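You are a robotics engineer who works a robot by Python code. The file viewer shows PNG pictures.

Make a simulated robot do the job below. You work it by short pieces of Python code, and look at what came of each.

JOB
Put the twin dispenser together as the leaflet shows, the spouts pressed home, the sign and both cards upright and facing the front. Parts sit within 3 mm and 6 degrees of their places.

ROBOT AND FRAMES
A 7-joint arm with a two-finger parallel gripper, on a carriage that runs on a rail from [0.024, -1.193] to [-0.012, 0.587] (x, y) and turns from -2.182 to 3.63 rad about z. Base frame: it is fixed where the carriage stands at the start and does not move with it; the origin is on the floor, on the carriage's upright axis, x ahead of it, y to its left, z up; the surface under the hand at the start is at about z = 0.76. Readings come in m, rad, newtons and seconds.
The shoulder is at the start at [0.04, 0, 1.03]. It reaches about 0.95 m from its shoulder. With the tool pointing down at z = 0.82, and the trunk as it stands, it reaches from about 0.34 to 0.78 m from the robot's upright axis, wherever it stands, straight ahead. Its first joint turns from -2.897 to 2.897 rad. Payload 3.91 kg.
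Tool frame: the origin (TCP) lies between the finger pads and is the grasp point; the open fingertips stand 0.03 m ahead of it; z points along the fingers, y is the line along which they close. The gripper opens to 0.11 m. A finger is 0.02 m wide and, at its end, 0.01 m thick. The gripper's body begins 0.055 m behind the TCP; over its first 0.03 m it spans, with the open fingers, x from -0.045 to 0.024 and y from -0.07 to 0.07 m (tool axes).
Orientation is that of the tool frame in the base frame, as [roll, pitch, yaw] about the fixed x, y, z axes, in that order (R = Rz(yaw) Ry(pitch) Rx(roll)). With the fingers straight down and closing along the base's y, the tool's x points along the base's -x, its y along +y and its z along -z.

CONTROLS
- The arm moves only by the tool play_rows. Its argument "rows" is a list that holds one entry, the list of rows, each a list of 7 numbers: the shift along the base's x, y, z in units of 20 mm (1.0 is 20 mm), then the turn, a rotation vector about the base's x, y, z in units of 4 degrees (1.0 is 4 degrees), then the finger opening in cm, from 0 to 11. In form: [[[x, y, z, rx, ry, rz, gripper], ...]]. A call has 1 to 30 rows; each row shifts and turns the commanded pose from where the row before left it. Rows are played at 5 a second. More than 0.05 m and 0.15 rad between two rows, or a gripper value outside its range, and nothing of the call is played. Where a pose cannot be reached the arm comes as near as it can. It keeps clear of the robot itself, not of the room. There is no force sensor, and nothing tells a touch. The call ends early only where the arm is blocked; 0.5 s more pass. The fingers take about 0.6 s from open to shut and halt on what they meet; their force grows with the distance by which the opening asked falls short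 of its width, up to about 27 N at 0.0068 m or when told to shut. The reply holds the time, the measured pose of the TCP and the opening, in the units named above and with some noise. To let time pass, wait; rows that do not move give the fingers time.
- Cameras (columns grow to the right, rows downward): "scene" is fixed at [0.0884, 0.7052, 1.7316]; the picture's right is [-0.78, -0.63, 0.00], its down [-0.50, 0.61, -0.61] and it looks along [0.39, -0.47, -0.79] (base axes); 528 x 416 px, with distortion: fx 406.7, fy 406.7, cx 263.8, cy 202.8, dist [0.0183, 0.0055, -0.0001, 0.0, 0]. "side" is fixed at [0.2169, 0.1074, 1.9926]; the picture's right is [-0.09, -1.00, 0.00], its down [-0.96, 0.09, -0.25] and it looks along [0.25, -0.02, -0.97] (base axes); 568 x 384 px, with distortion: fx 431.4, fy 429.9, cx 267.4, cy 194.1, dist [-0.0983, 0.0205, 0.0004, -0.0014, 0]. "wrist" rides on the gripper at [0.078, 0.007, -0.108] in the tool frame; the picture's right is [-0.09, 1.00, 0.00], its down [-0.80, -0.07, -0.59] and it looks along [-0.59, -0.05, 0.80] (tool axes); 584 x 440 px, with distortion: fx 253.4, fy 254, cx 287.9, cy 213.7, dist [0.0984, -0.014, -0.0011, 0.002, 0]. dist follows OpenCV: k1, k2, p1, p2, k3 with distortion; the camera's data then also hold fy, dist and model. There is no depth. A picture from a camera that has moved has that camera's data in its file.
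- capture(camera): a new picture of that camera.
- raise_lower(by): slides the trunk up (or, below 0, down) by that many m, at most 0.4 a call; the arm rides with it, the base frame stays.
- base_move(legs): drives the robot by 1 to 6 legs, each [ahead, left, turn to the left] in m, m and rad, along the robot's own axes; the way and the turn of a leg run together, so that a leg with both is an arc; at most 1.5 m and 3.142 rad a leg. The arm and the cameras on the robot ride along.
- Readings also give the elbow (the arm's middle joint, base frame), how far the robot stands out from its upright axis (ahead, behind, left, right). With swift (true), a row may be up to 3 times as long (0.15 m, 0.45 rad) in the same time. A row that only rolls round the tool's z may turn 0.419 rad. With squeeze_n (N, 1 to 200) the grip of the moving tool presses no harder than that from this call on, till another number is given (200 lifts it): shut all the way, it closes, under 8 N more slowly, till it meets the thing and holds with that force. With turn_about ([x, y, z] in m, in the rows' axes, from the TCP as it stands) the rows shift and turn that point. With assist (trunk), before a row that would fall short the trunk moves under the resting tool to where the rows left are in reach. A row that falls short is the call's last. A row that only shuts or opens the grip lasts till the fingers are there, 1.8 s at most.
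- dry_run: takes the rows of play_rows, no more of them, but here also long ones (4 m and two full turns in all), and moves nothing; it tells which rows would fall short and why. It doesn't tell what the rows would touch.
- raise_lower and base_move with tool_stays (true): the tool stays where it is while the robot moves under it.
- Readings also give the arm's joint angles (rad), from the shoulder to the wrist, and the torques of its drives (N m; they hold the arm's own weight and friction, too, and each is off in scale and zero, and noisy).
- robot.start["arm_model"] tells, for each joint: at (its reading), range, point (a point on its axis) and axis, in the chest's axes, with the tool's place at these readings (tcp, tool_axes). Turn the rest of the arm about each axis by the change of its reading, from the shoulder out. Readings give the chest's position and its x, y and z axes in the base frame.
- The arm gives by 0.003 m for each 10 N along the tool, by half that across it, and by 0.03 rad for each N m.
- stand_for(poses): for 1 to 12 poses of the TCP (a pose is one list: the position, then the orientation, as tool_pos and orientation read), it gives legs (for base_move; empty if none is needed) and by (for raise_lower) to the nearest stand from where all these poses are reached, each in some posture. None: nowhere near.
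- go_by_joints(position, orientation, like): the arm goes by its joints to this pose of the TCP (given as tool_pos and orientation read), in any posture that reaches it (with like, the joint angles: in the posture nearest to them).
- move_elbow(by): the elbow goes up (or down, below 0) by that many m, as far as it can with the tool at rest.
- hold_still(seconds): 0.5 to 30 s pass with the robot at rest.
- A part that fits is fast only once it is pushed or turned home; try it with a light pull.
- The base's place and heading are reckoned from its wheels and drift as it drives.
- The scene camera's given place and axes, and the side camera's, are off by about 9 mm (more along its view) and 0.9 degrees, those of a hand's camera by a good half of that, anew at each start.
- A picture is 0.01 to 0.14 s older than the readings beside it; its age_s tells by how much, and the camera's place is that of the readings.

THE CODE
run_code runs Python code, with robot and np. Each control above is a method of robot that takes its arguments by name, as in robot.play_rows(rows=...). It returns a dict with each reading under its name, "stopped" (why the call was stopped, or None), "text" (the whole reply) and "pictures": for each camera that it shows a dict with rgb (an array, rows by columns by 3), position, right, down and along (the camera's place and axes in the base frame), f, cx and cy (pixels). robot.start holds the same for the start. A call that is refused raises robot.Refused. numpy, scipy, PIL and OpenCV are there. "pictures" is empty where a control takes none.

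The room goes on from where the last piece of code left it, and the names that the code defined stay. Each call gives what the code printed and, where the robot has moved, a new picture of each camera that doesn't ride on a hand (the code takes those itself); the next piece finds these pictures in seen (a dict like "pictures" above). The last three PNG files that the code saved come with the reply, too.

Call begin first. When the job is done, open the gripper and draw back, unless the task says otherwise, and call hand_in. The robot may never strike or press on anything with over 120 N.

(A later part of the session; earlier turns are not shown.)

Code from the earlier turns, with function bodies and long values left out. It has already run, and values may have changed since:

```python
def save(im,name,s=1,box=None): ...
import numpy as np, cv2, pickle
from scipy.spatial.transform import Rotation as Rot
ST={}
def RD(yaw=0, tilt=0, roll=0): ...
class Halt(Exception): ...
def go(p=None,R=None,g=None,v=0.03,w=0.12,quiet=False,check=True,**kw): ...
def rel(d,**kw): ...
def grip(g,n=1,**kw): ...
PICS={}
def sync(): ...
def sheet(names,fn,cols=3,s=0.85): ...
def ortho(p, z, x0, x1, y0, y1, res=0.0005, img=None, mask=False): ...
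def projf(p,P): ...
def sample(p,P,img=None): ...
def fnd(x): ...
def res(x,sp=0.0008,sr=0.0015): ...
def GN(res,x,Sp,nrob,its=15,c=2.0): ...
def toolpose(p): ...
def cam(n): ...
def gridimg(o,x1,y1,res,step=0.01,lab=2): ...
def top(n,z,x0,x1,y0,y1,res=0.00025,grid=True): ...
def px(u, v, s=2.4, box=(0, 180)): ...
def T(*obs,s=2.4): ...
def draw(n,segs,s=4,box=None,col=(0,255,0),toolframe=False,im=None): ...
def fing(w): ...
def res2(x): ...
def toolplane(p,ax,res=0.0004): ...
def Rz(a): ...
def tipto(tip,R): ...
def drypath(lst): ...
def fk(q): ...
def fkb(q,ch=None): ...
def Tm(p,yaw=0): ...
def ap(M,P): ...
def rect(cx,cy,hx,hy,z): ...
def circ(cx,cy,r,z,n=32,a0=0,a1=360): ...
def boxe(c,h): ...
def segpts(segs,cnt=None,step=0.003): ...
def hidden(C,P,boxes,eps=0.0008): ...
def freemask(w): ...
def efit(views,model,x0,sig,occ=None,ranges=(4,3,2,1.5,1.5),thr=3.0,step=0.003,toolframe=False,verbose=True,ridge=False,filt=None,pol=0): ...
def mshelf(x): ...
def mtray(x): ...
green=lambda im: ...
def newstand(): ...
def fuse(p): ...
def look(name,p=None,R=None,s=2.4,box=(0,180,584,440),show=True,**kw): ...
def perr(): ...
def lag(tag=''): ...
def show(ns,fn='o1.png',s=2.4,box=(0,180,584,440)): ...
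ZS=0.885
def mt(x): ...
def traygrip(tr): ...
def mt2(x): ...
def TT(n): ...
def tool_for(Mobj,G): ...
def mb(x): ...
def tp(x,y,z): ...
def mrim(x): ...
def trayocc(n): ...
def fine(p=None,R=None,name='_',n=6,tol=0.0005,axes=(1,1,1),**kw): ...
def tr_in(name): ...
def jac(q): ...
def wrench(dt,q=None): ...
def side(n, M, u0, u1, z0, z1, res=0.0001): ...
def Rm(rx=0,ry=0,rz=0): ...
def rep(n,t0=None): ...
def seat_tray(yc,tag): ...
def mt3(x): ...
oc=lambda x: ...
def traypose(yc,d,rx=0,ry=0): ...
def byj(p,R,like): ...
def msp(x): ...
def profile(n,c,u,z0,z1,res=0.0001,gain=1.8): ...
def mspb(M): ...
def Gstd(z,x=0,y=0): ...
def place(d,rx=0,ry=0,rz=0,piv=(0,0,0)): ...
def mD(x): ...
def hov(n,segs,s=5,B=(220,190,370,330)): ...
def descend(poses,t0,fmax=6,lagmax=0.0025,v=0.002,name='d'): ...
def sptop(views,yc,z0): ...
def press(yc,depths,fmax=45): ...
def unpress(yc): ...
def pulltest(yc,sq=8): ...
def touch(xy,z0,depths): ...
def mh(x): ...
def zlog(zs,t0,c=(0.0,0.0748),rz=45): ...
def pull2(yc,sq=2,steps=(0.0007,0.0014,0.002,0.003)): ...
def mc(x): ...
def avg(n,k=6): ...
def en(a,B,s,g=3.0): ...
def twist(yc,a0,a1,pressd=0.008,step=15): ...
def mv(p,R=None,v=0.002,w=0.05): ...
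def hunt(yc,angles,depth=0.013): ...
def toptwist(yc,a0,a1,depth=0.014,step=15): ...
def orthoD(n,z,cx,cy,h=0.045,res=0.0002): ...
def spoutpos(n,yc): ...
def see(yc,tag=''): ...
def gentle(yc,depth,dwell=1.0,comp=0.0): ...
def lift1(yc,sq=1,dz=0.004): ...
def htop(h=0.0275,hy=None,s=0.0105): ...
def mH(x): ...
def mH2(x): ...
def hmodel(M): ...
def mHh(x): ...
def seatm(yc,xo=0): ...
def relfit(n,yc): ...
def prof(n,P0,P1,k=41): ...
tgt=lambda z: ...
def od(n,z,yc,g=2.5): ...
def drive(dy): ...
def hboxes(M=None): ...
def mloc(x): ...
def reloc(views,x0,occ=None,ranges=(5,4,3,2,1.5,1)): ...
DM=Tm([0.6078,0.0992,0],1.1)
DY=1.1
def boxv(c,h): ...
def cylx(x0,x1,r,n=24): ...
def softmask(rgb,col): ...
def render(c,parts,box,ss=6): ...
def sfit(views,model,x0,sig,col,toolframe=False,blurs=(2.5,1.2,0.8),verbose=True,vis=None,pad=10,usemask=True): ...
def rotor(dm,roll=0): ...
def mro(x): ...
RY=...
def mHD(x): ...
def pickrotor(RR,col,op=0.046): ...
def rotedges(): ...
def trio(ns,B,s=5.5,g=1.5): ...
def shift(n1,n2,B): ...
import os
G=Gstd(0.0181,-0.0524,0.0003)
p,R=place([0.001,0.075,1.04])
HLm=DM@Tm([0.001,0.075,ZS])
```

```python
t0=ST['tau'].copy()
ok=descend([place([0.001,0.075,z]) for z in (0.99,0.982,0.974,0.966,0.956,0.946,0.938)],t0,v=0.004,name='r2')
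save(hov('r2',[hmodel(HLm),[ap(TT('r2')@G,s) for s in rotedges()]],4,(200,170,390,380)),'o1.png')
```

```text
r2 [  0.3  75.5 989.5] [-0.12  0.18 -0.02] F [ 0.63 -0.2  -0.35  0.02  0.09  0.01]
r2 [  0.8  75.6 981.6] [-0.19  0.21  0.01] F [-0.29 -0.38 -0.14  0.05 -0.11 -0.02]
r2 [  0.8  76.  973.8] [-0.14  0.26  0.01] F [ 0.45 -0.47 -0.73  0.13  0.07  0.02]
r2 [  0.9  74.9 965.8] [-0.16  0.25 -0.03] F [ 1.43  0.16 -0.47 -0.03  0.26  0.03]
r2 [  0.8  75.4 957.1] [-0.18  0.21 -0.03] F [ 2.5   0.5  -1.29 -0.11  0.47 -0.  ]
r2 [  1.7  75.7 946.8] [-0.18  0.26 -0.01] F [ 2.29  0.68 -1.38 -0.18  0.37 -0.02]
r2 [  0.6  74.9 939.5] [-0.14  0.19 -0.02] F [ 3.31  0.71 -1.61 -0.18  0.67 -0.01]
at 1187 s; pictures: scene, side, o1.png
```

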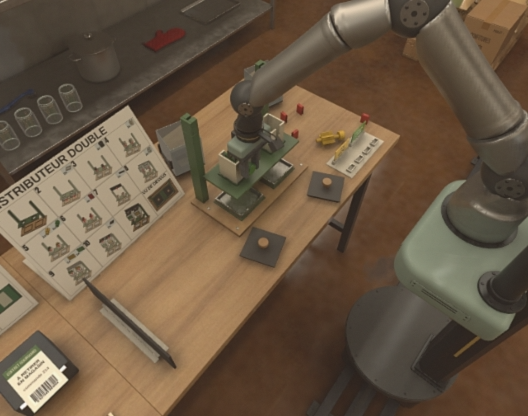

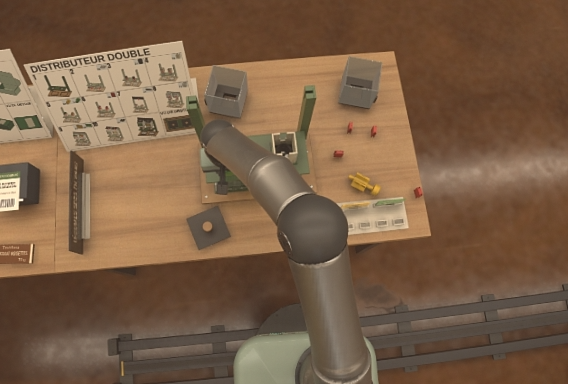

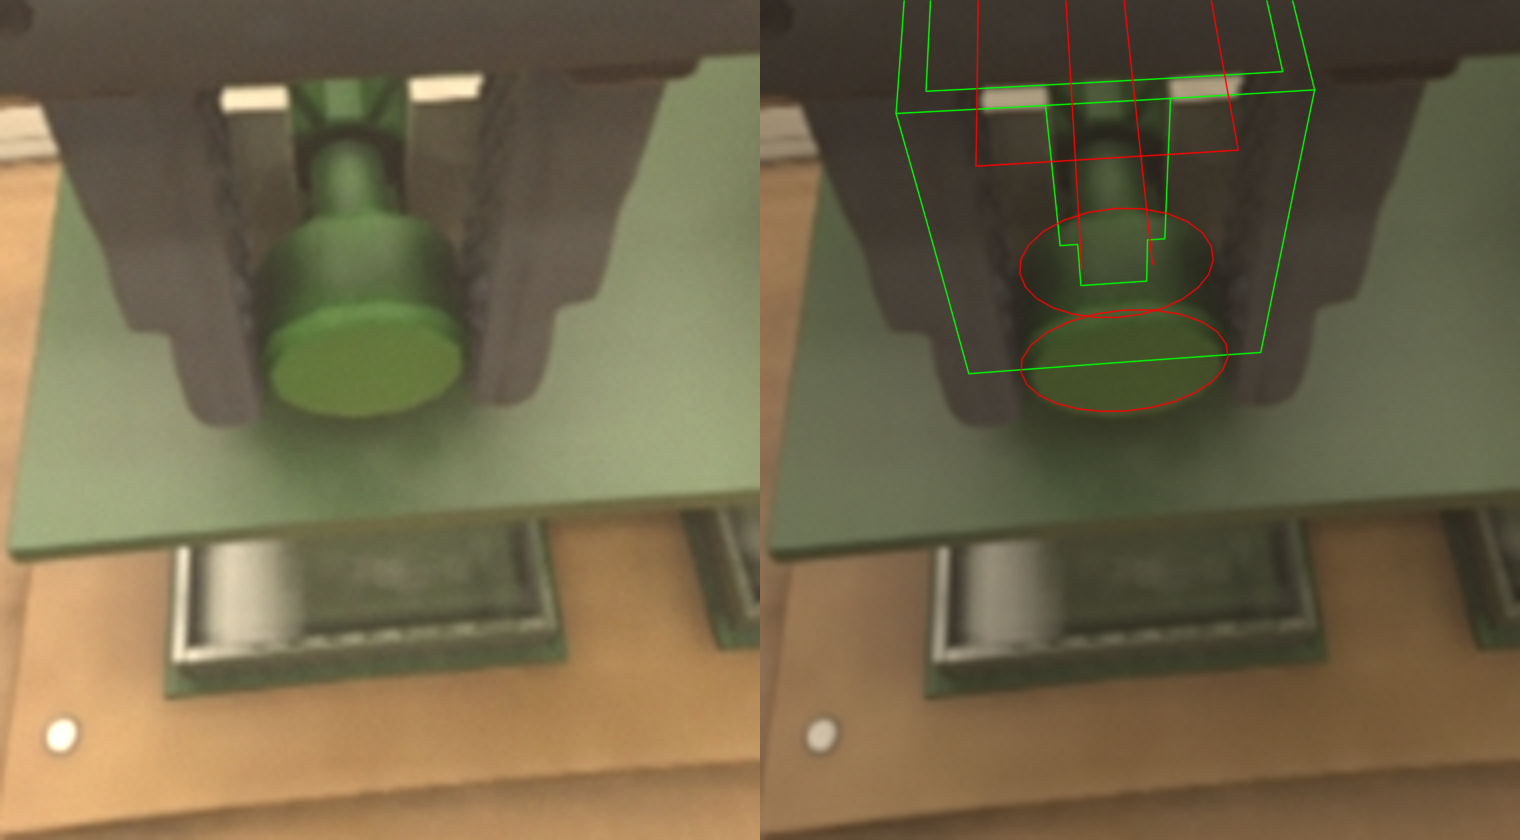

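```python
print(shift('r1','r2',(270,245,315,275)),shift('r1','r2',(276,195,298,215)))
t0=ST['tau'].copy()
ok=descend([place([0.001,0.075,z]) for z in (0.934,0.931,0.928,0.925,0.922,0.920)],t0,v=0.003,name='r3',fmax=5)
print(shift('r2','r3',(270,245,315,275)),shift('r2','r3',(279,200,295,215)))
save(hov('r3',[hmodel(HLm),[ap(TT('r3')@G,s) for s in rotedges()]],4,(200,170,390,380)),'o1.png')
```

```text
(array([-0.875, -4.   ]), 0.329) (array([-0.125,  0.5  ]), 0.966)
r3 [  2.3  76.1 934.8] [-0.13  0.21  0.03] F [ 0.26  0.38  0.3  -0.07  0.05 -0.01]
r3 [  1.7  75.8 932.6] [-0.13  0.21 -0.  ] F [ 0.71  0.79  0.14 -0.14  0.12  0.01]
r3 [  2.1  77.4 929.9] [-0.21  0.13 -0.16] F [ 0.71 -0.18  0.25 -0.16 -0.01 -0.1 ]
r3 [  3.2  75.4 926.6] [-0.15  0.22 -0.12] F [-0.28 -0.22  0.03 -0.06 -0.09 -0.05]
r3 [  1.4  75.4 922.9] [-0.18  0.23 -0.12] F [ 0.18 -0.04  0.07 -0.13 -0.06 -0.07]
r3 [  1.6  75.2 920.7] [-0.14  0.24  0.03] F [-0.08 -0.16  0.65  0.02 -0.01  0.05]
(array([0., 0.]), 0.941) (array([ 0.  , -0.25]), 0.989)
at 1194 s; pictures: scene, side, o1.png
```

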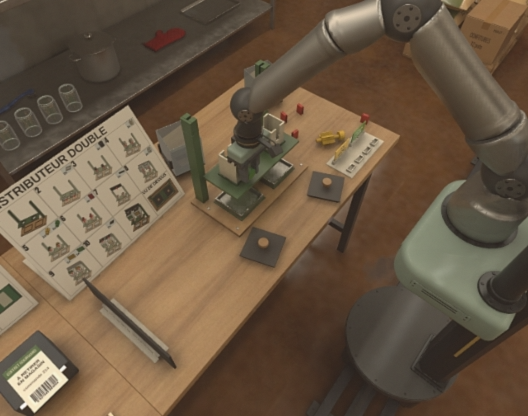

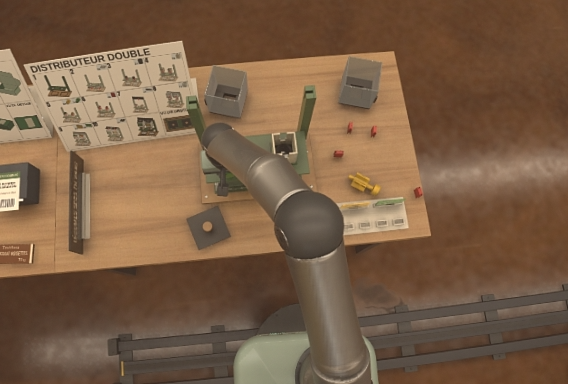

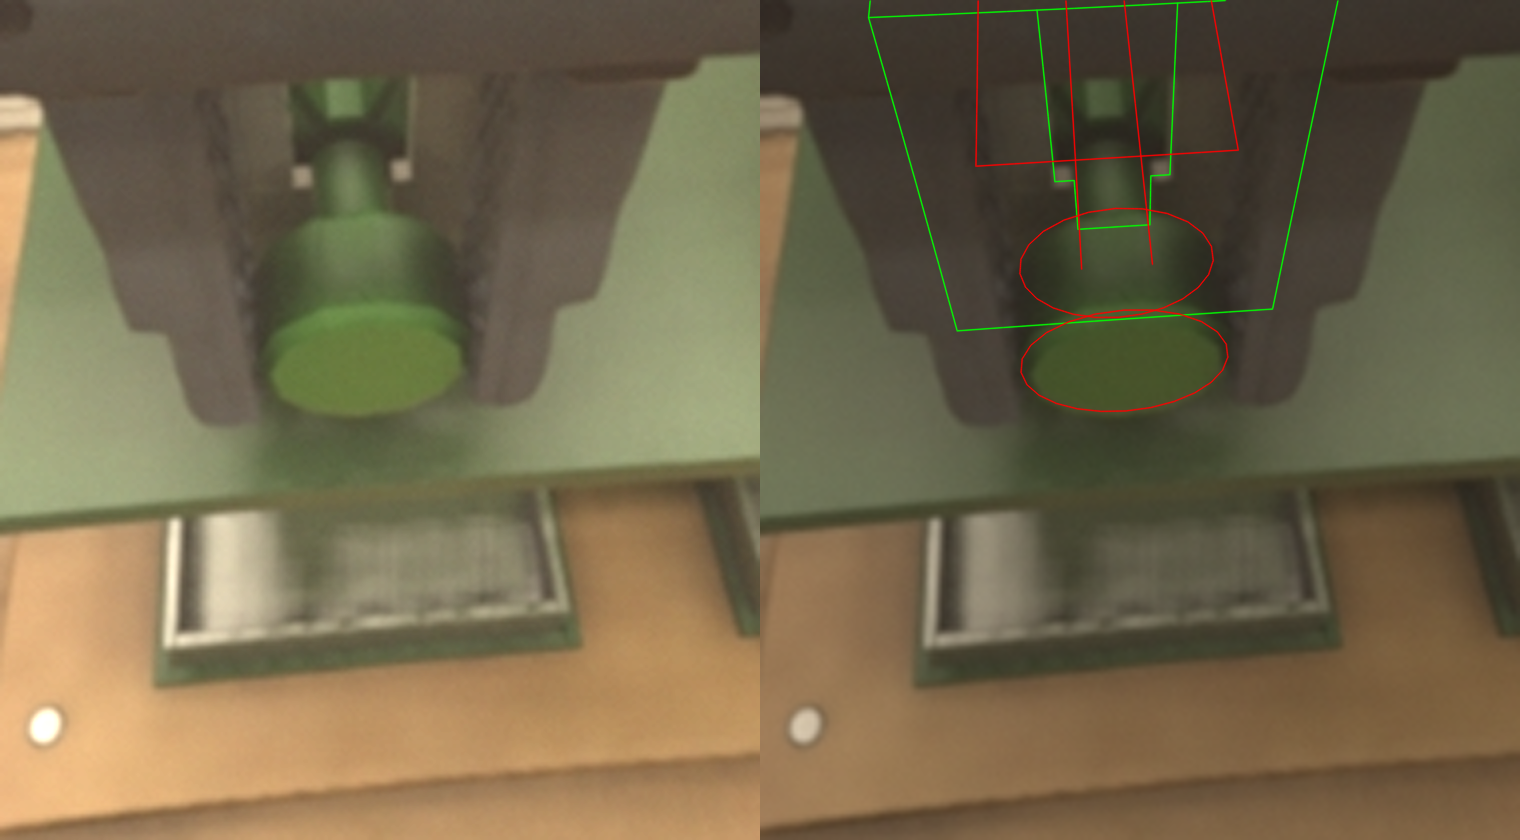

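```python
ok=descend([place([0.0007,0.075,z]) for z in (0.919,)],t0,v=0.003,name='r4',fmax=5)
print(shift('r3','r4',(270,245,315,275)),shift('r3','r4',(279,200,295,215)))
grip(0.045,2);look('r5',show=False);lag()
print(shift('r4','r5',(270,245,315,275)),shift('r4','r5',(279,200,295,215)))
rel([0,0,0.07],v=0.015,quiet=True)
grip(0.09)
look('r6',ap(DM,[0.045,0.075,1.02]),RD(DY,-15),show=False)
look('r7',ap(DM,[-0.03,0.075,1.02]),RD(DY,0),show=False)
Mr=DM@Tm([0.001,0.075,0.9205])
save(np.vstack([hov(n,[hmodel(HLm),[ap(Mr,s) for s in rotedges()]],4,B) for n,B in (('r6',(200,270,390,420)),('r7',(200,190,390,340)))]),'o1.png')
```

```text
r4 [  1.6  75.9 920.9] [-0.24 -0.01 -0.19] F [ 2.68 -1.04  2.95 -0.06  0.26 -0.05]
(array([0., 0.]), 0.985) (array([0.125, 0.125]), 0.995)
grip -> 0.0446
 at [0.5551 0.1739 0.9376] off mm [0.5 1.  0.5] deg [ 0.11  0.41 -0.21] w 0.0446 tau [  0.09 -21.02   1.58  -5.78   0.02   0.08   0.02]
(array([ 1.875, -1.875]), 0.908) (array([ 1.625, -1.75 ]), 0.99)
grip -> 0.0901
STOPPED clock: 1199.7
tool_pos: [0.6335, 0.1744, 1.0184]
orientation: [3.121, -0.223, -3.058]
grip_width: 0.0901
joint angles: [-0.175, 0.941, 0.305, 1.061, -0.168, 1.377, 0.339]
joint torques: [0.84, -23.07, 0.23, -7.46, -0.12, -0.28, 0.39]
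elbow: [0.3639, 0.0322, 1.3188]
joints allow a turn about the tool's z of: [2.967, -3.665]
trunk travel left (down, up): [-0.573, 0.017]
robot x, y, heading: [0.0025, -0.0259, -0.013]
stands out: [0.734, 0.209, 0.831, 1.376]
chest position: [0.0005, -0.0304, 1.1287]
chest axes: [[0.9999, -0.0145, 0.0006], [0.0145, 0.9999, 0.0001], [-0.0006, -0.0001, 1.0]]
stopped in row 4: the arm was blocked; the commanded pose is now the measured one
 pos [0.6335 0.1744 1.0184] err mm [-17.9  -0.7  -1.6] deg [ 1.3 -2.2  3.4] w 0.0901 q [-0.18  0.94  0.3   1.06 -0.17  1.38  0.34] stop stopped in row 4: the arm was blocked; the commanded pose is now the measured one
clock: 1199.7
tool_pos: [0.6335, 0.1744, 1.0184]
orientation: [3.121, -0.223, -3.058]
grip_width: 0.0901
joint angles: [-0.175, 0.941, 0.305, 1.061, -0.168, 1.377, 0.339]
joint torques: [0.84, -23.07, 0.23, -7.46, -0.12, -0.28, 0.39]
elbow: [0.3639, 0.0322, 1.3188]
joints allow a turn about the tool's z of: [2.967, -3.665]
trunk travel left (down, up): [-0.573, 0.017]
robot x, y, heading: [0.0025, -0.0259, -0.013]
stands out: [0.734, 0.209, 0.831, 1.376]
chest position: [0.0005, -0.0304, 1.1287]
chest axes: [[0.9999, -0.0145, 0.0006], [0.0145, 0.9999, 0.0001], [-0.0006, -0.0001, 1.0]]
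stopped in row 4: the arm was blocked; the commanded pose is now the measured one
Traceback (most recent call last):
  File "code100", line 7, in <module>
    look('r6',ap(DM,[0.045,0.075,1.02]),RD(DY,-15),show=False)
    ~~~~^^^^^^^^^^^^^^^^^^^^^^^^^^^^^^^^^^^^^^^^^^^^^^^^^^^^^^
Halt: move fell short
at 1200 s; pictures: scene, side
```

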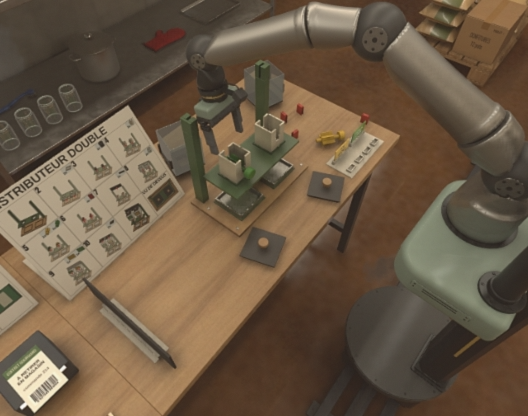

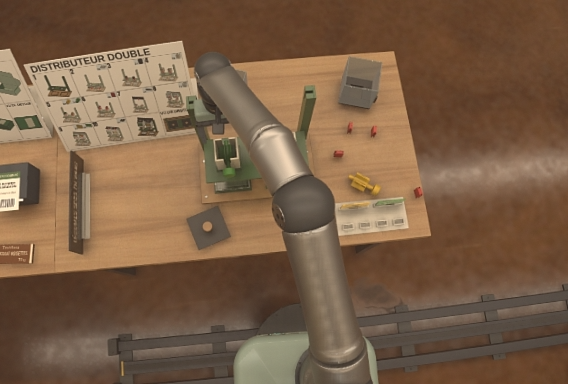

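```python
print(wrench(ST['tau']-t0))
go(ST['cp']+[-0.03,0,0],v=0.01)
go(ap(DM,[-0.03,0.075,1.02]),RD(DY,0),v=0.015)
look('r7',show=True)
Mr=DM@Tm([0.001,0.075,0.9205])
save(hov('r7',[hmodel(HLm),[ap(Mr,s) for s in rotedges()]],4,(200,190,390,380)),'o1.png')
```

```text
[-1.2986  1.3638 -2.0315 -0.0488  0.2106  0.4208]
 pos [0.6038 0.1718 1.0205] err mm [ 0.3 -2.6  2.1] deg [-0.5  0.7 -0.7] w 0.0901 q [-0.17  0.86  0.31  1.22 -0.15  1.32  0.37] stop None
 pos [0.5767 0.172  1.0195] err mm [ 0.3 -1.6 -0.5] deg [ 0.1  0.7 -0.7] w 0.0901 q [-0.19  0.67  0.27  1.55 -0.2   0.96  0.5 ] stop None
at 1203 s; pictures: scene, side, r7.png, o1.png
```

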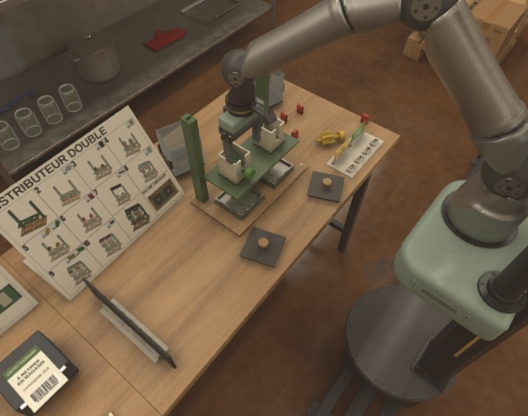

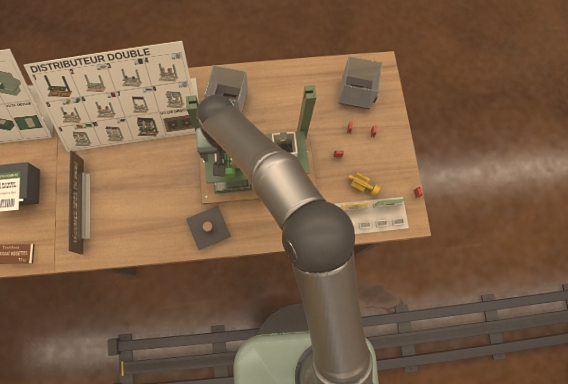

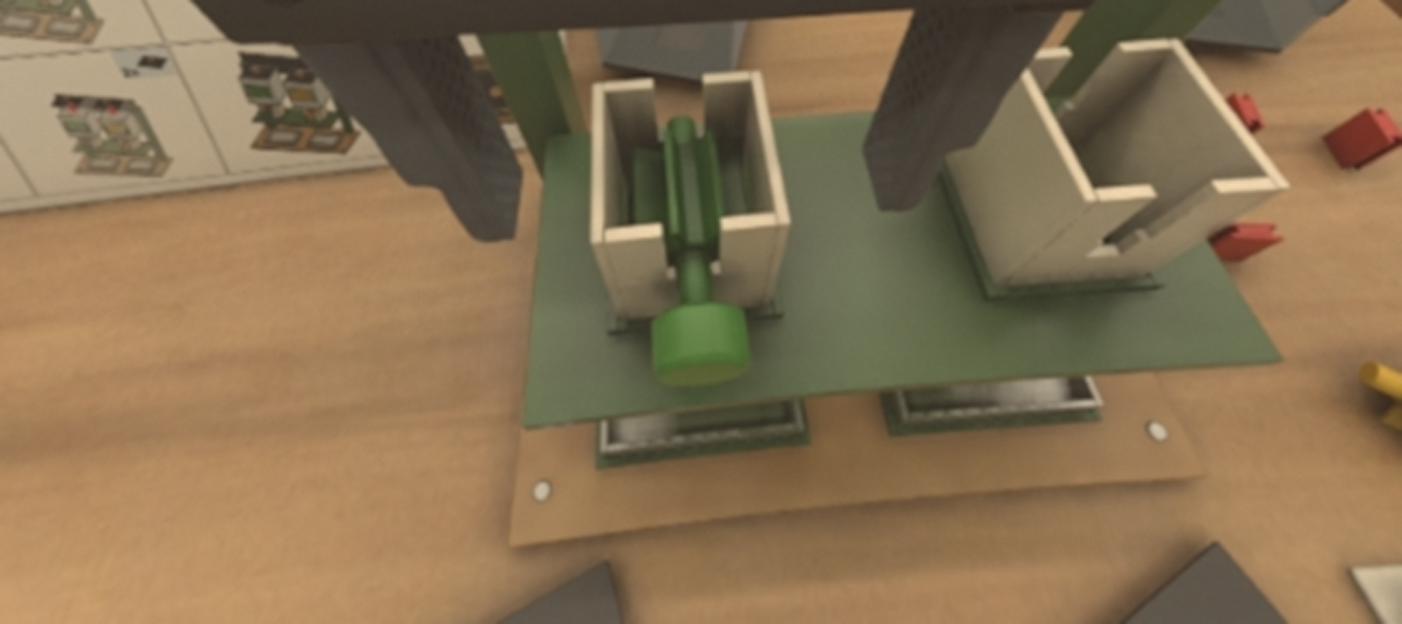

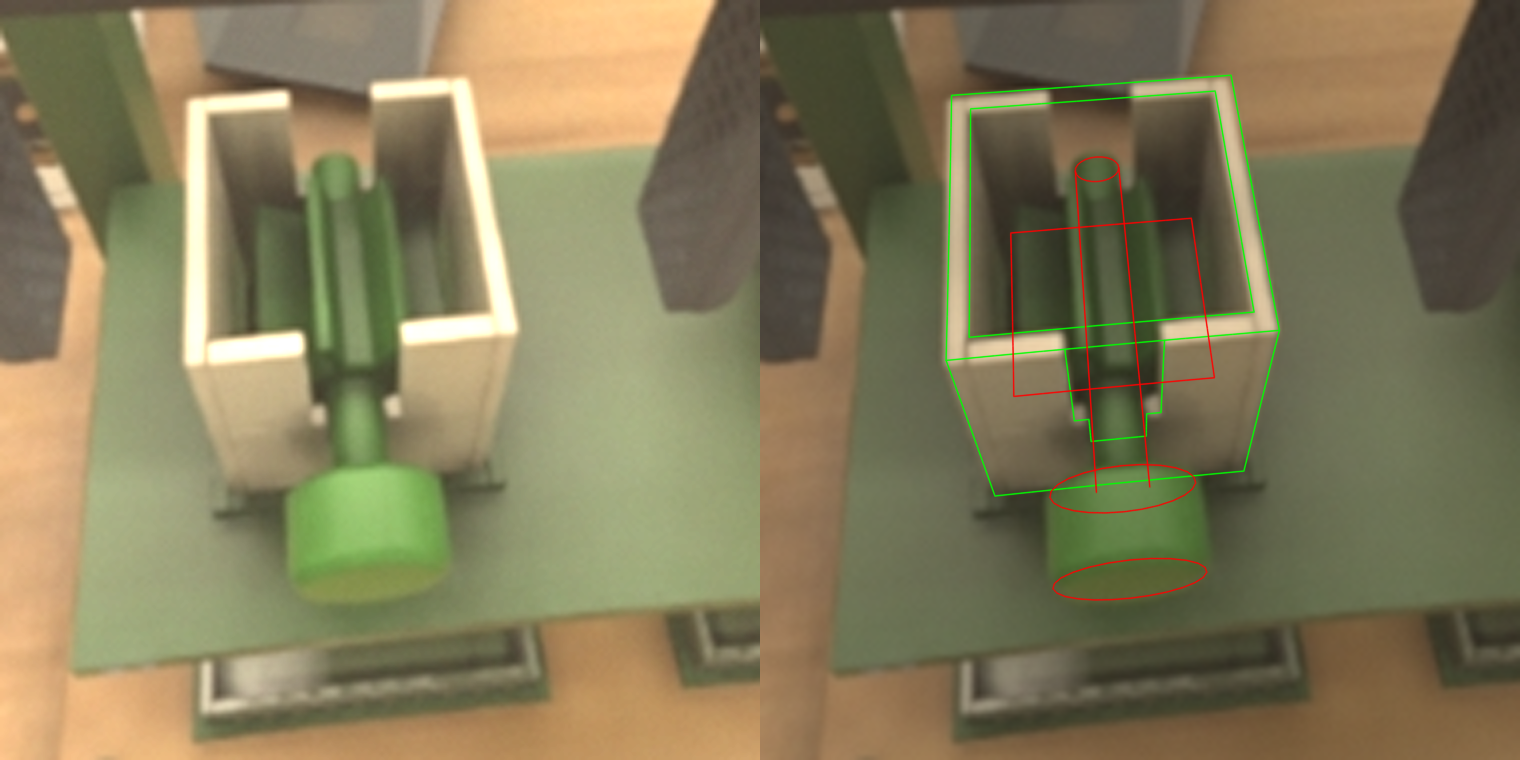

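```python
src='''
def boxpts(lo,hi,st=0.006):
    ax=[np.linspace(a,b,max(2,int(np.ceil((b-a)/st))+1)) for a,b in zip(lo,hi)]
    P=np.stack(np.meshgrid(*ax,indexing='ij'),-1).reshape(-1,3)
    return P[((np.abs(P-lo)<1e-9)|(np.abs(P-hi)<1e-9)).any(1)]
def handpts(w):
    F=[];h=w/2
    for s in(1,-1):
        for z0,z1,th in((0.01,0.03,0.010),(-0.055,0.01,0.015)):
            F.append(boxpts(np.array([-0.01,h,z0]),np.array([0.01,h+th,z1]),0.005)*[1,s,1])
    B=[boxpts(np.array(a),np.array(b),0.008) for a,b in (((-0.024,-max(0.058,h+0.016),-0.085),(0.024,max(0.058,h+0.016),-0.055)),((-0.045,-0.058,-0.095),(0,0.058,-0.06)),((-0.05,-0.062,-0.20),(0.05,0.062,-0.09)),((0.04,-0.04,-0.15),(0.105,0.05,-0.092)),((-0.07,-0.07,-0.34),(0.07,0.07,-0.20)))]
    return np.vstack(F),np.vstack(B)
OBS={}
def obs(name,M,lo,hi): OBS[name]=(np.array(M),np.array(lo,float),np.array(hi,float))
def clear(p,R,w):
    F,B=handpts(w);out={}
    for tag,P in(('f',F),('b',B)):
        W=P@R.T+p
        for k,(M,lo,hi) in OBS.items():
            L=(W-M[:3,3])@M[:3,:3];d=np.maximum(lo-L,L-hi)
            out[tag+':'+k]=(np.linalg.norm(np.maximum(d,0),axis=1)+np.minimum(d.max(1),0)).min()
    return out
def pathclear(p0,R0,p1,R1,w0,w1):
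    rv=Rot.from_matrix(R1@R0.T).as_rotvec();n=int(max(1,np.linalg.norm(p1-p0)/0.012,np.linalg.norm(rv)/0.06));res={}
    for t in np.linspace(0,1,n+1)[1:]:
        for k,v in clear(p0+(p1-p0)*t,Rot.from_rotvec(rv*t).as_matrix()@R0,max(w1,w0 if t<1 else 0)).items(): res[k]=min(res.get(k,9),v)
    return res
ALLOW=set()
def guard(p,R,g=None,mb=0.004,mf=0.0015):
    w0=ST['w'];w1=w0 if g is None or g<w0 else g
    r=pathclear(ST['cp'],ST['cR'],np.array(p,float),R,w0,w1)
    bad={k:round(v*1000,1) for k,v in r.items() if v<(mb if k[0]=='b' else mf) and k not in ALLOW}
    if bad: raise Halt('guard (mm): %s'%bad)
def near(p,R,w,k=4):
    c=clear(np.array(p,float),R,w);print({a:round(c[a]*1000,1) for a in sorted(c,key=c.get)[:k]})
if '_go0' not in globals(): _go0=go
def go(p=None,R=None,g=None,**kw):
    guard(ST['cp'] if p is None else p,ST['cR'] if R is None else R,g)
    return _go0(p,R,g,**kw)
def setobs():
    I=np.eye(4)
    obs('table',I,(0.36,-0.39,0.70),(0.93,1.3,0.760))
    obs('base',DM,(-0.11,-0.165,0.76),(0.10,0.165,0.79))
    obs('shelf',DM,(-0.062,-0.14,0.875),(0.062,0.14,0.889))
    obs('postL',DM,(0.060,0.118,0.76),(0.095,0.152,1.10));obs('postR',DM,(0.060,-0.152,0.76),(0.095,-0.118,1.10))
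    obs('houL',DM,(-0.029,0.045,0.885),(0.031,0.105,0.963));obs('houR',DM,(-0.029,-0.105,0.885),(0.031,-0.045,0.963))
    obs('leaflet',I,(0.72,0.26,0.76),(0.92,0.72,1.04))
    obs('binA',I,(0.74,0.09,0.76),(0.90,0.25,0.89));obs('binB',I,(0.75,-0.30,0.76),(0.91,-0.14,0.89))
    obs('cards',I,(0.467,-0.318,0.76),(0.473,-0.133,0.82))
    obs('sign',I,(0.38,0.60,0.76),(0.70,0.65,0.855))
'''
open('/workdir/lib7.py','w').write(src);exec(src);setobs()
near([0.6335,0.1744,1.0184],RD(DY+3,-13),0.09)
M=Tm([RY[0],RY[1],RY[2]],RY[3]);kn=ap(M,[-0.051,0,0]);near([kn[0],kn[1],0.798],RD(RY[3]),0.04)
```

```text
{'b:postL': np.float64(-16.6), 'f:postL': np.float64(13.1), 'f:houL': np.float64(28.1), 'b:leaflet': np.float64(48.9)}
{'f:cards': np.float64(6.5), 'f:table': np.float64(8.0), 'b:cards': np.float64(33.0), 'b:table': np.float64(93.0)}
at 1203 s; pictures: none, as the robot has not moved
```

```python
go([0.52,0.10,1.05],RD(10),g=0.04,quiet=True)
go([kn[0],kn[1],1.02],RD(RY[3]),quiet=True)
R=RD(RY[3])
fine([kn[0],kn[1],0.87],R,'g1',tol=0.001,v=0.02)
def m(x): return [ap(Tm([x[0],x[1],RY[2]],x[2]),p) for p in rotor(RY[5:],RY[4])]
x=sfit(['g1'],m,[RY[0],RY[1],RY[3]],[.002,.002,2],'y')
save(hov('g1',[[ap(Tm(RY[:3],RY[3]),s) for s in rotedges()],[ap(Tm([x[0],x[1],RY[2]],x[2]),s) for s in rotedges()]],4,(200,190,390,380)),'o1.png')
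```

```text
fine g1 [ 0.5135 -0.2443  0.8707] off mm [-0.7 -0.7  0.7] deg [ 0.08 -0.04 -0.25] it 4 w 0.0403
sfit [ 0.5436 -0.2    56.7726] views 1 rms 0.184
at 1215 s; pictures: scene, side, o1.png
```

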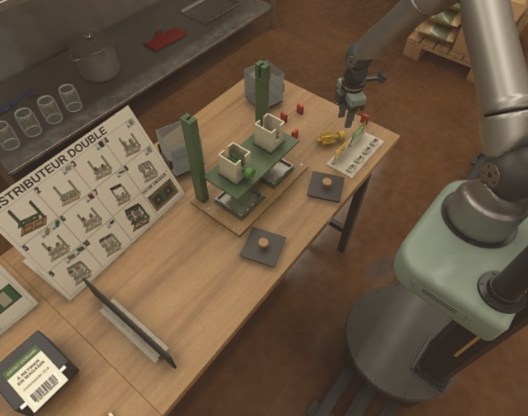

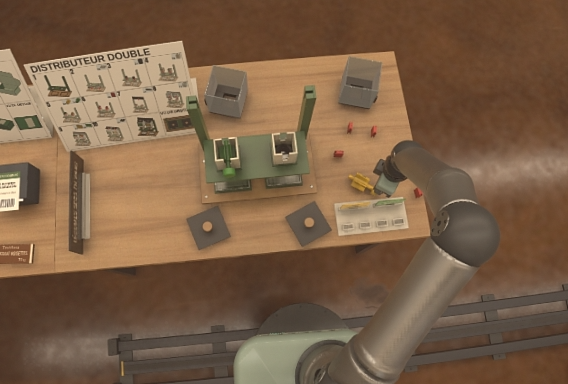

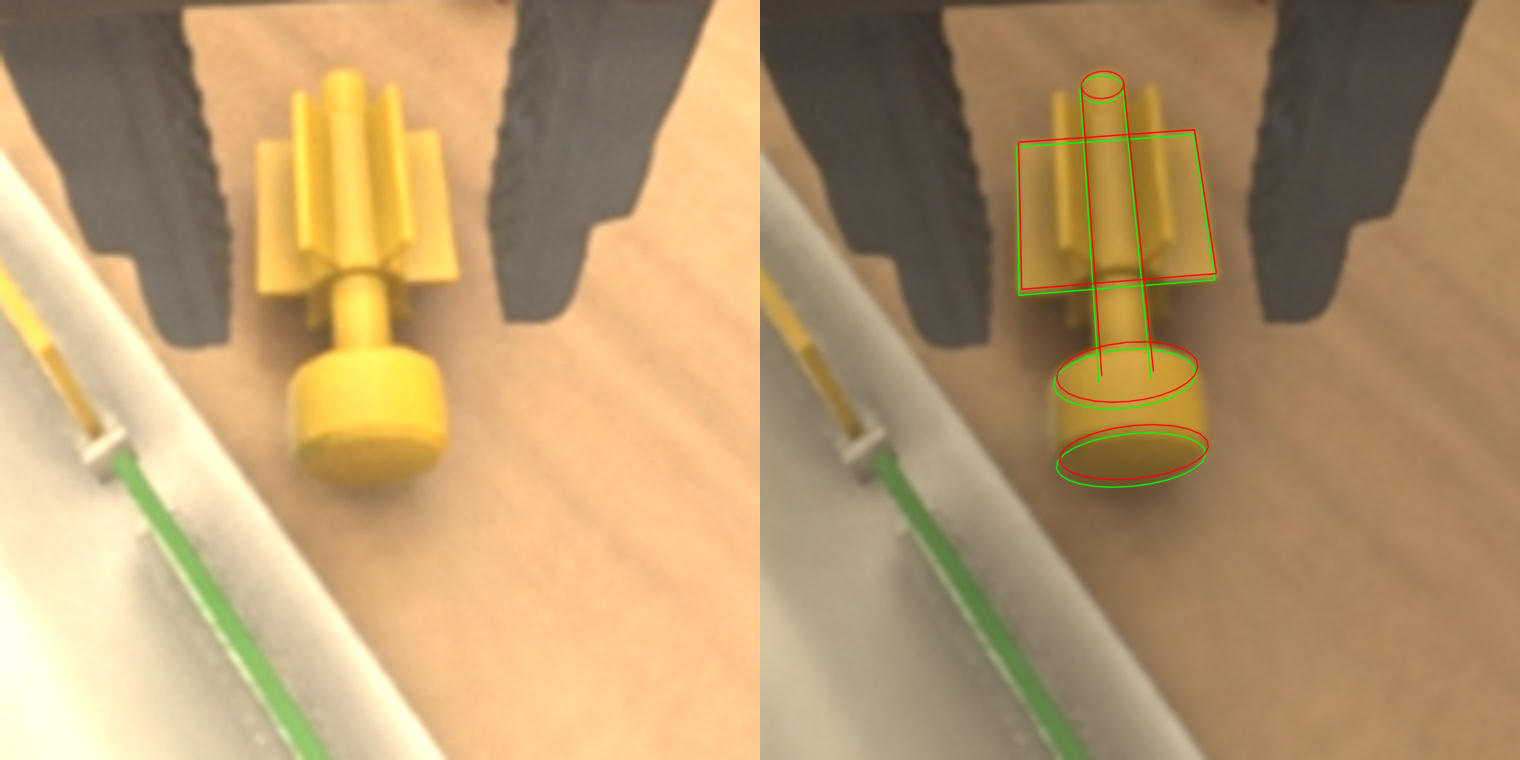

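```python
xy=(x+[RY[0],RY[1],RY[3]])/2;MY=Tm([xy[0],xy[1],0.780],xy[2]);kn=ap(MY,[-0.051,0,0]);R=RD(xy[2])
fine([kn[0],kn[1],0.82],R,'g2',v=0.01)
look('g2',[kn[0],kn[1],0.798],R,show=False,v=0.005);lag()
grip(0.0,1,squeeze_n=22);look('g3',show=False);lag()
G=np.linalg.inv(TT('g3'))@MY;print(G.round(4))
rel([0,0,0.05],v=0.01,quiet=True);look('g4',show=False)
print(shift('g2','g3',(279,200,295,215)),shift('g3','g4',(279,200,295,215)))
G=Gstd(G[2,3],G[0,3],0.0003)
save(np.vstack([hov(n,[[ap(TT(n)@G,s) for s in rotedges()]],4,(200,180,390,290)) for n in('g2','g4')]),'o1.png')
```

```text
fine g2 [ 0.5147 -0.2433  0.8204] off mm [-0.2 -0.2  0.4] deg [-0.06 -0.28  0.05] it 4 w 0.0403
 at [ 0.514  -0.2426  0.7979] off mm [-0.9  0.5 -0.1] deg [-0.1  -0.23  0.02] w 0.0403 tau [ -0.27 -22.21   1.75  -3.96   0.08   0.03   0.05]
grip -> 0.0309
 at [ 0.5141 -0.2426  0.7979] off mm [-0.8  0.5 -0.1] deg [-0.1  -0.23  0.02] w 0.0309 tau [ -0.19 -22.1    1.76  -4.05   0.04   0.05   0.03]
[[-1.     -0.0003 -0.0007 -0.051 ]
 [-0.0003  1.     -0.0043 -0.0009]
 [ 0.0007 -0.0043 -1.      0.018 ]
 [ 0.      0.      0.      1.    ]]
(array([-0.5,  0. ]), 0.994) (array([ 0.125, -0.125]), 0.996)
at 1226 s; pictures: scene, side, o1.png
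```

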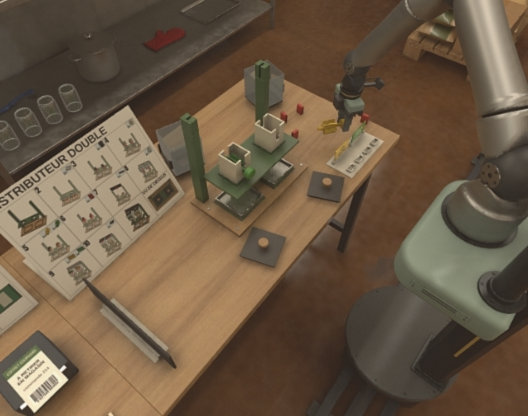

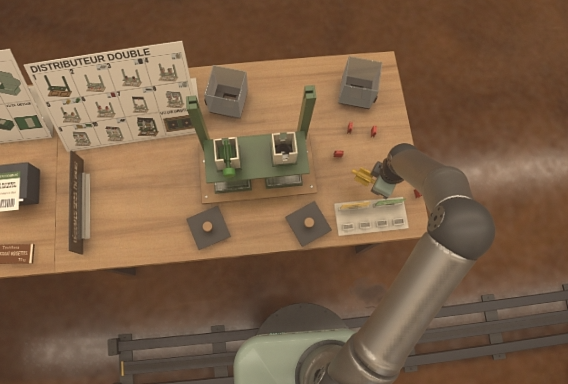

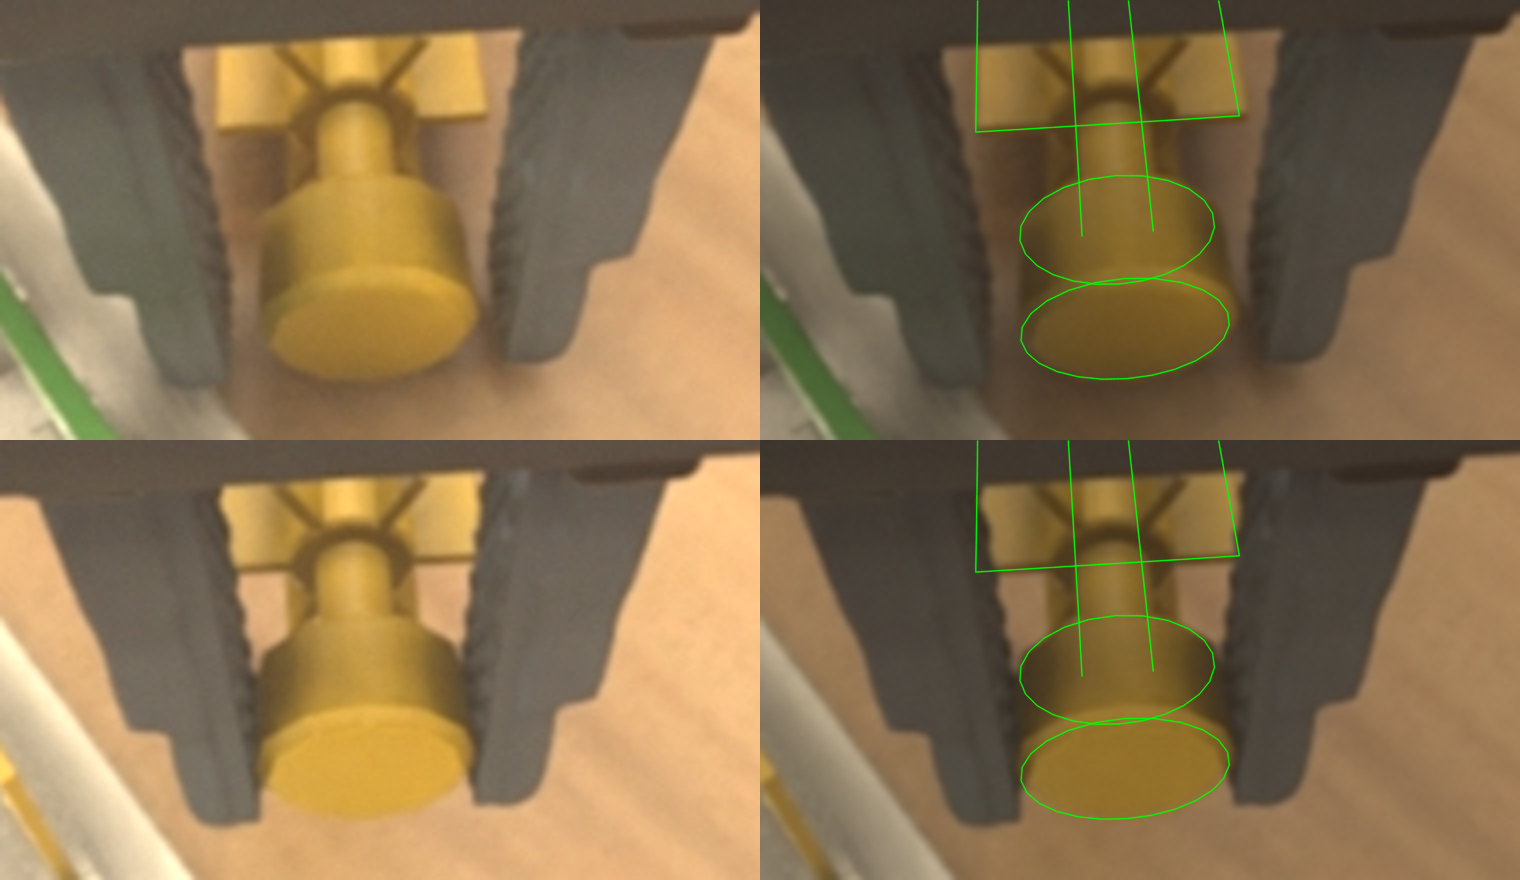

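```python
G=Gstd(0.018,-0.0512,0.0)
go([ST['cp'][0],ST['cp'][1],1.04],v=0.025,quiet=True)
p,R=place([0.001,-0.075,1.03]);go([0.53,p[1],1.05],R,quiet=True)
fine(*place([0.0008,-0.075,1.0]),'r1',tol=0.0007,v=0.015)
HRm=DM@Tm([0.001,-0.075,ZS])
t0=ST['tau'].copy()
ok=descend([place([0.0008,-0.075,z]) for z in (0.99,0.984,0.978,0.968,0.956,0.946,0.938)],t0,v=0.004,name='r2')
print(shift('r1','r2',(279,200,295,215)))
save(hov('r2',[hmodel(HRm),[ap(TT('r2')@G,s) for s in rotedges()]],4,(200,170,390,380)),'o1.png')
```

```text
fine r1 [0.5593 0.0233 1.018 ] off mm [0.5 0.  0. ] deg [-0.21  0.17  0.12] it 1 w 0.0309
r2 [  0.6 -74.1 990.1] [-0.15  0.16  0.08] F [ 0.47  0.12 -1.25  0.02  0.11  0.01]
r2 [  0.8 -73.5 984.9] [-0.17  0.21  0.1 ] F [ 0.5  -0.03 -0.86  0.12  0.11  0.03]
r2 [  0.7 -74.9 979.9] [-0.15  0.21  0.09] F [ 1.83  0.27 -1.35  0.04  0.41  0.02]
r2 [  0.6 -75.5 969.4] [-0.15  0.19  0.09] F [ 2.54  0.28 -2.29  0.02  0.56  0.05]
r2 [  0.6 -74.6 957.5] [-0.16  0.21  0.06] F [ 3.72  0.77 -1.76 -0.14  0.77 -0.  ]
r2 [ -0.7 -74.4 946.8] [-0.17  0.21  0.07] F [ 4.06  0.64 -2.1  -0.1   0.85  0.  ]
r2 [ -0.  -73.1 938.6] [-0.23  0.23  0.13] F [ 4.    0.63 -2.02 -0.07  0.85  0.03]
(array([-0.125,  0.25 ]), 0.965)
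at 1243 s; pictures: scene, side, o1.png
```

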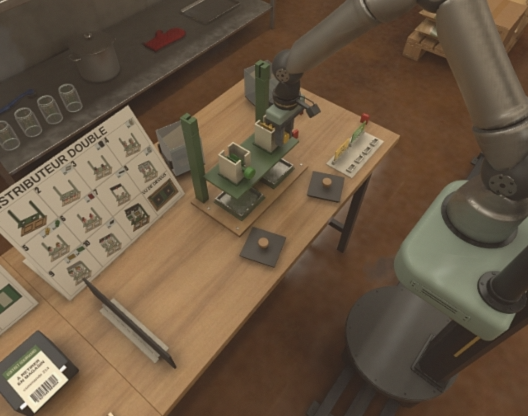

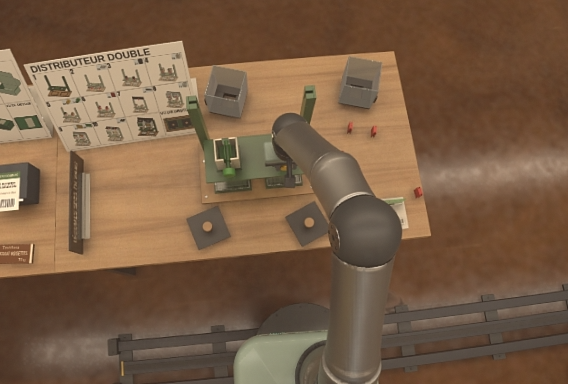

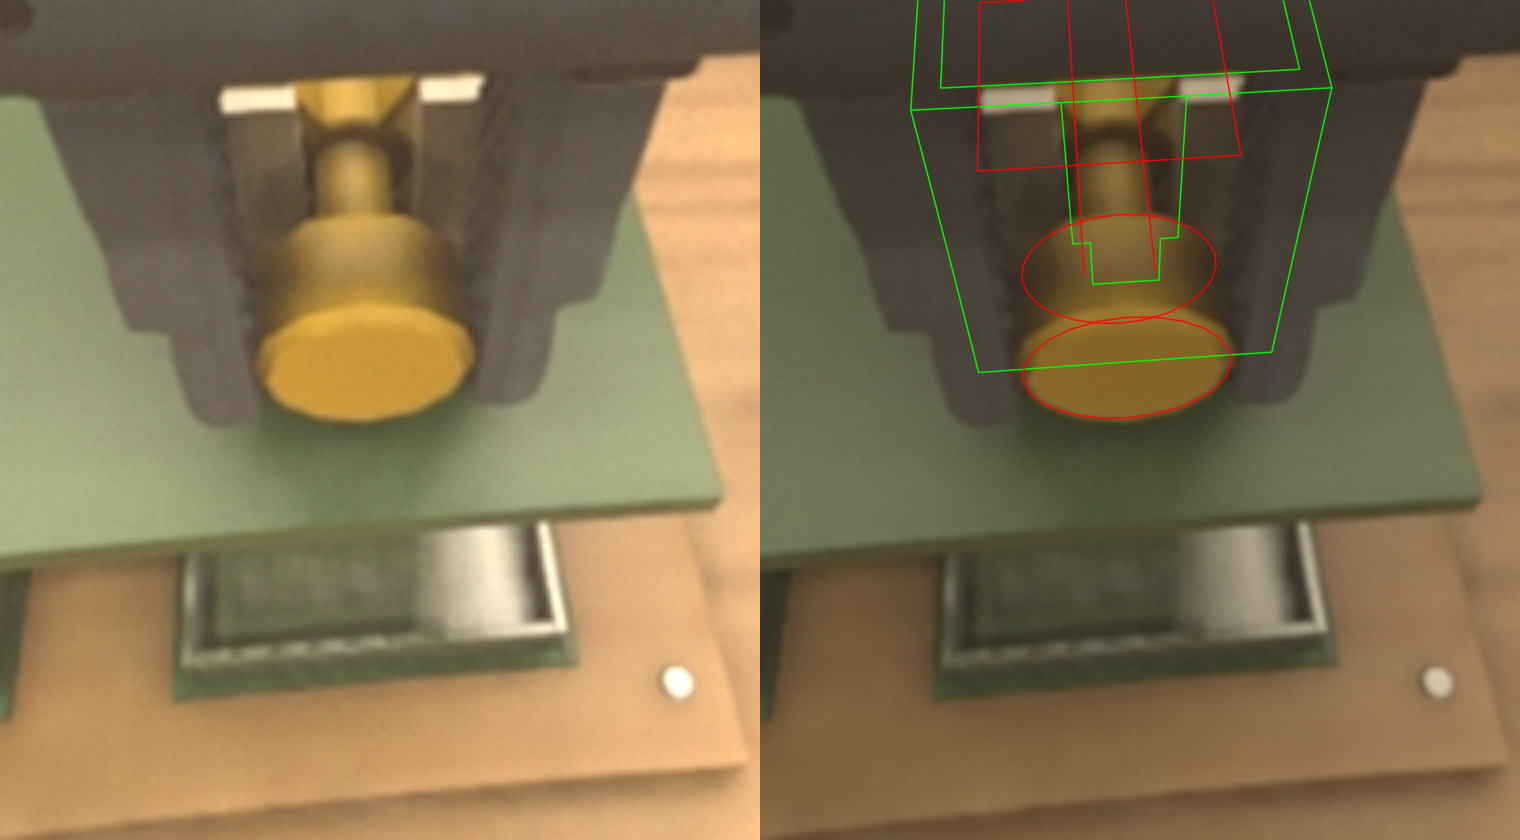

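```python
fine(*place([0.0008,-0.0743,0.935]),'r2',v=0.003)
t0=ST['tau'].copy()
ok=descend([place([0.0008,-0.0743,z]) for z in (0.931,0.928,0.925,0.922,0.920,0.919)],t0,v=0.003,name='r3',fmax=4)
print(shift('r2','r3',(279,200,295,215)))
HRm=DM@Tm([0.001,-0.0743,ZS])
save(hov('r3',[hmodel(HRm),[ap(TT('r3')@G,s) for s in rotedges()]],4,(200,170,390,380)),'o1.png')
```

```text
fine r2 [0.5586 0.0239 0.9531] off mm [-0.2 -0.   0.1] deg [ 0.19 -0.18  0.17] it 3 w 0.0309
r3 [  1.2 -73.9 931.8] [ 0.16 -0.17  0.14] F [-0.69  0.07  1.03 -0.05 -0.15  0.02]
r3 [  0.9 -74.4 929.2] [ 0.19 -0.14  0.18] F [-0.3   0.01  0.78  0.   -0.07  0.  ]
r3 [  0.9 -74.2 926. ] [ 0.15 -0.15  0.09] F [-0.74 -0.22  0.97 -0.03 -0.2  -0.  ]
r3 [ -0.  -74.4 922.2] [ 0.18 -0.2   0.14] F [ 0.05 -0.22  0.55  0.04 -0.03  0.02]
r3 [  0.5 -74.7 920.3] [ 0.2  -0.15  0.11] F [ 0.74  0.32  0.17 -0.09  0.18 -0.01]
r3 [  1.  -74.2 920.5] [-0.13 -0.01  0.15] F [-1.01  0.04  2.56 -0.04 -0.31 -0.02]
(array([0., 0.]), 0.993)
at 1253 s; pictures: scene, side, o1.png
```

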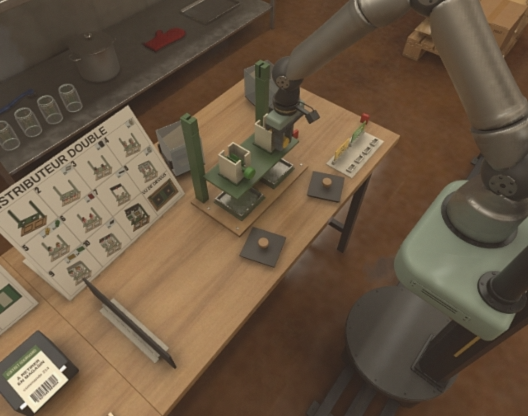

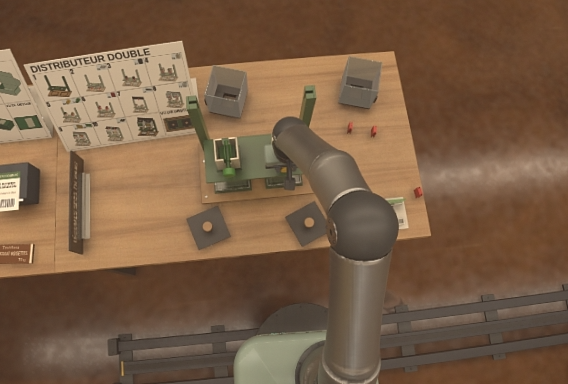

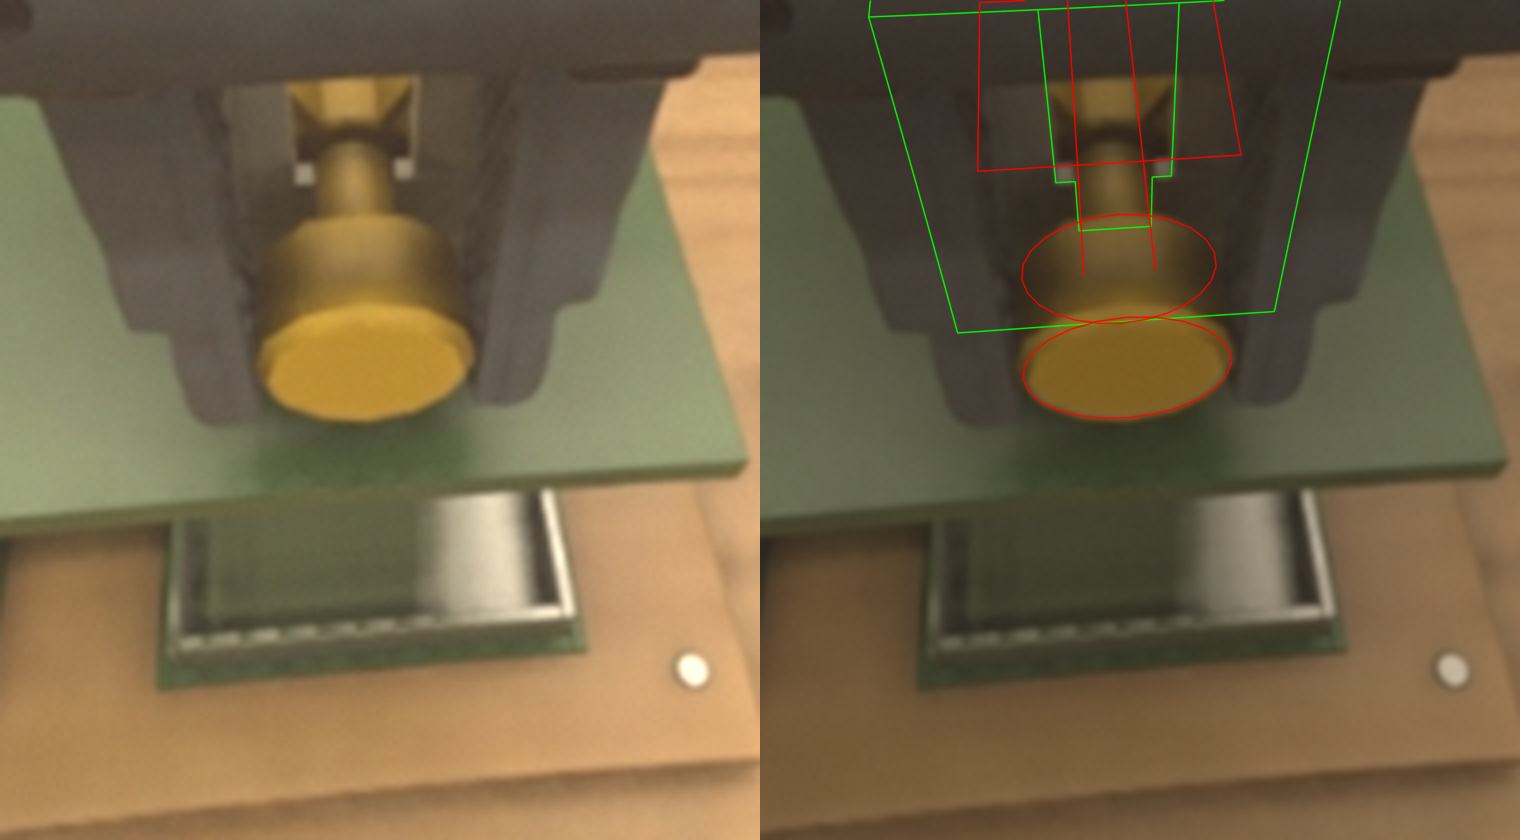

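```python
grip(0.045,2);look('r5',show=False)
rel([0,0,0.07],v=0.015,quiet=True)
look('r8',ap(DM,[-0.03,-0.075,1.02]),RD(DY,0),show=False,g=0.07)
Mr=DM@Tm([0.001,-0.0743,0.9205])
save(hov('r8',[hmodel(HRm),[ap(Mr,s) for s in rotedges()]],4,(200,190,390,380)),'o1.png')
go([0.56,-0.17,1.02],quiet=True)
look('k1',[0.61,-0.16,0.86],RD(0,0),show=False)
look('k2',[0.655,-0.16,0.86],RD(0,0),show=False)
show(['k1','k2'],'o2.png')
```

```text
grip -> 0.0452
at 1262 s; pictures: scene, side, o1.png, o2.png
```

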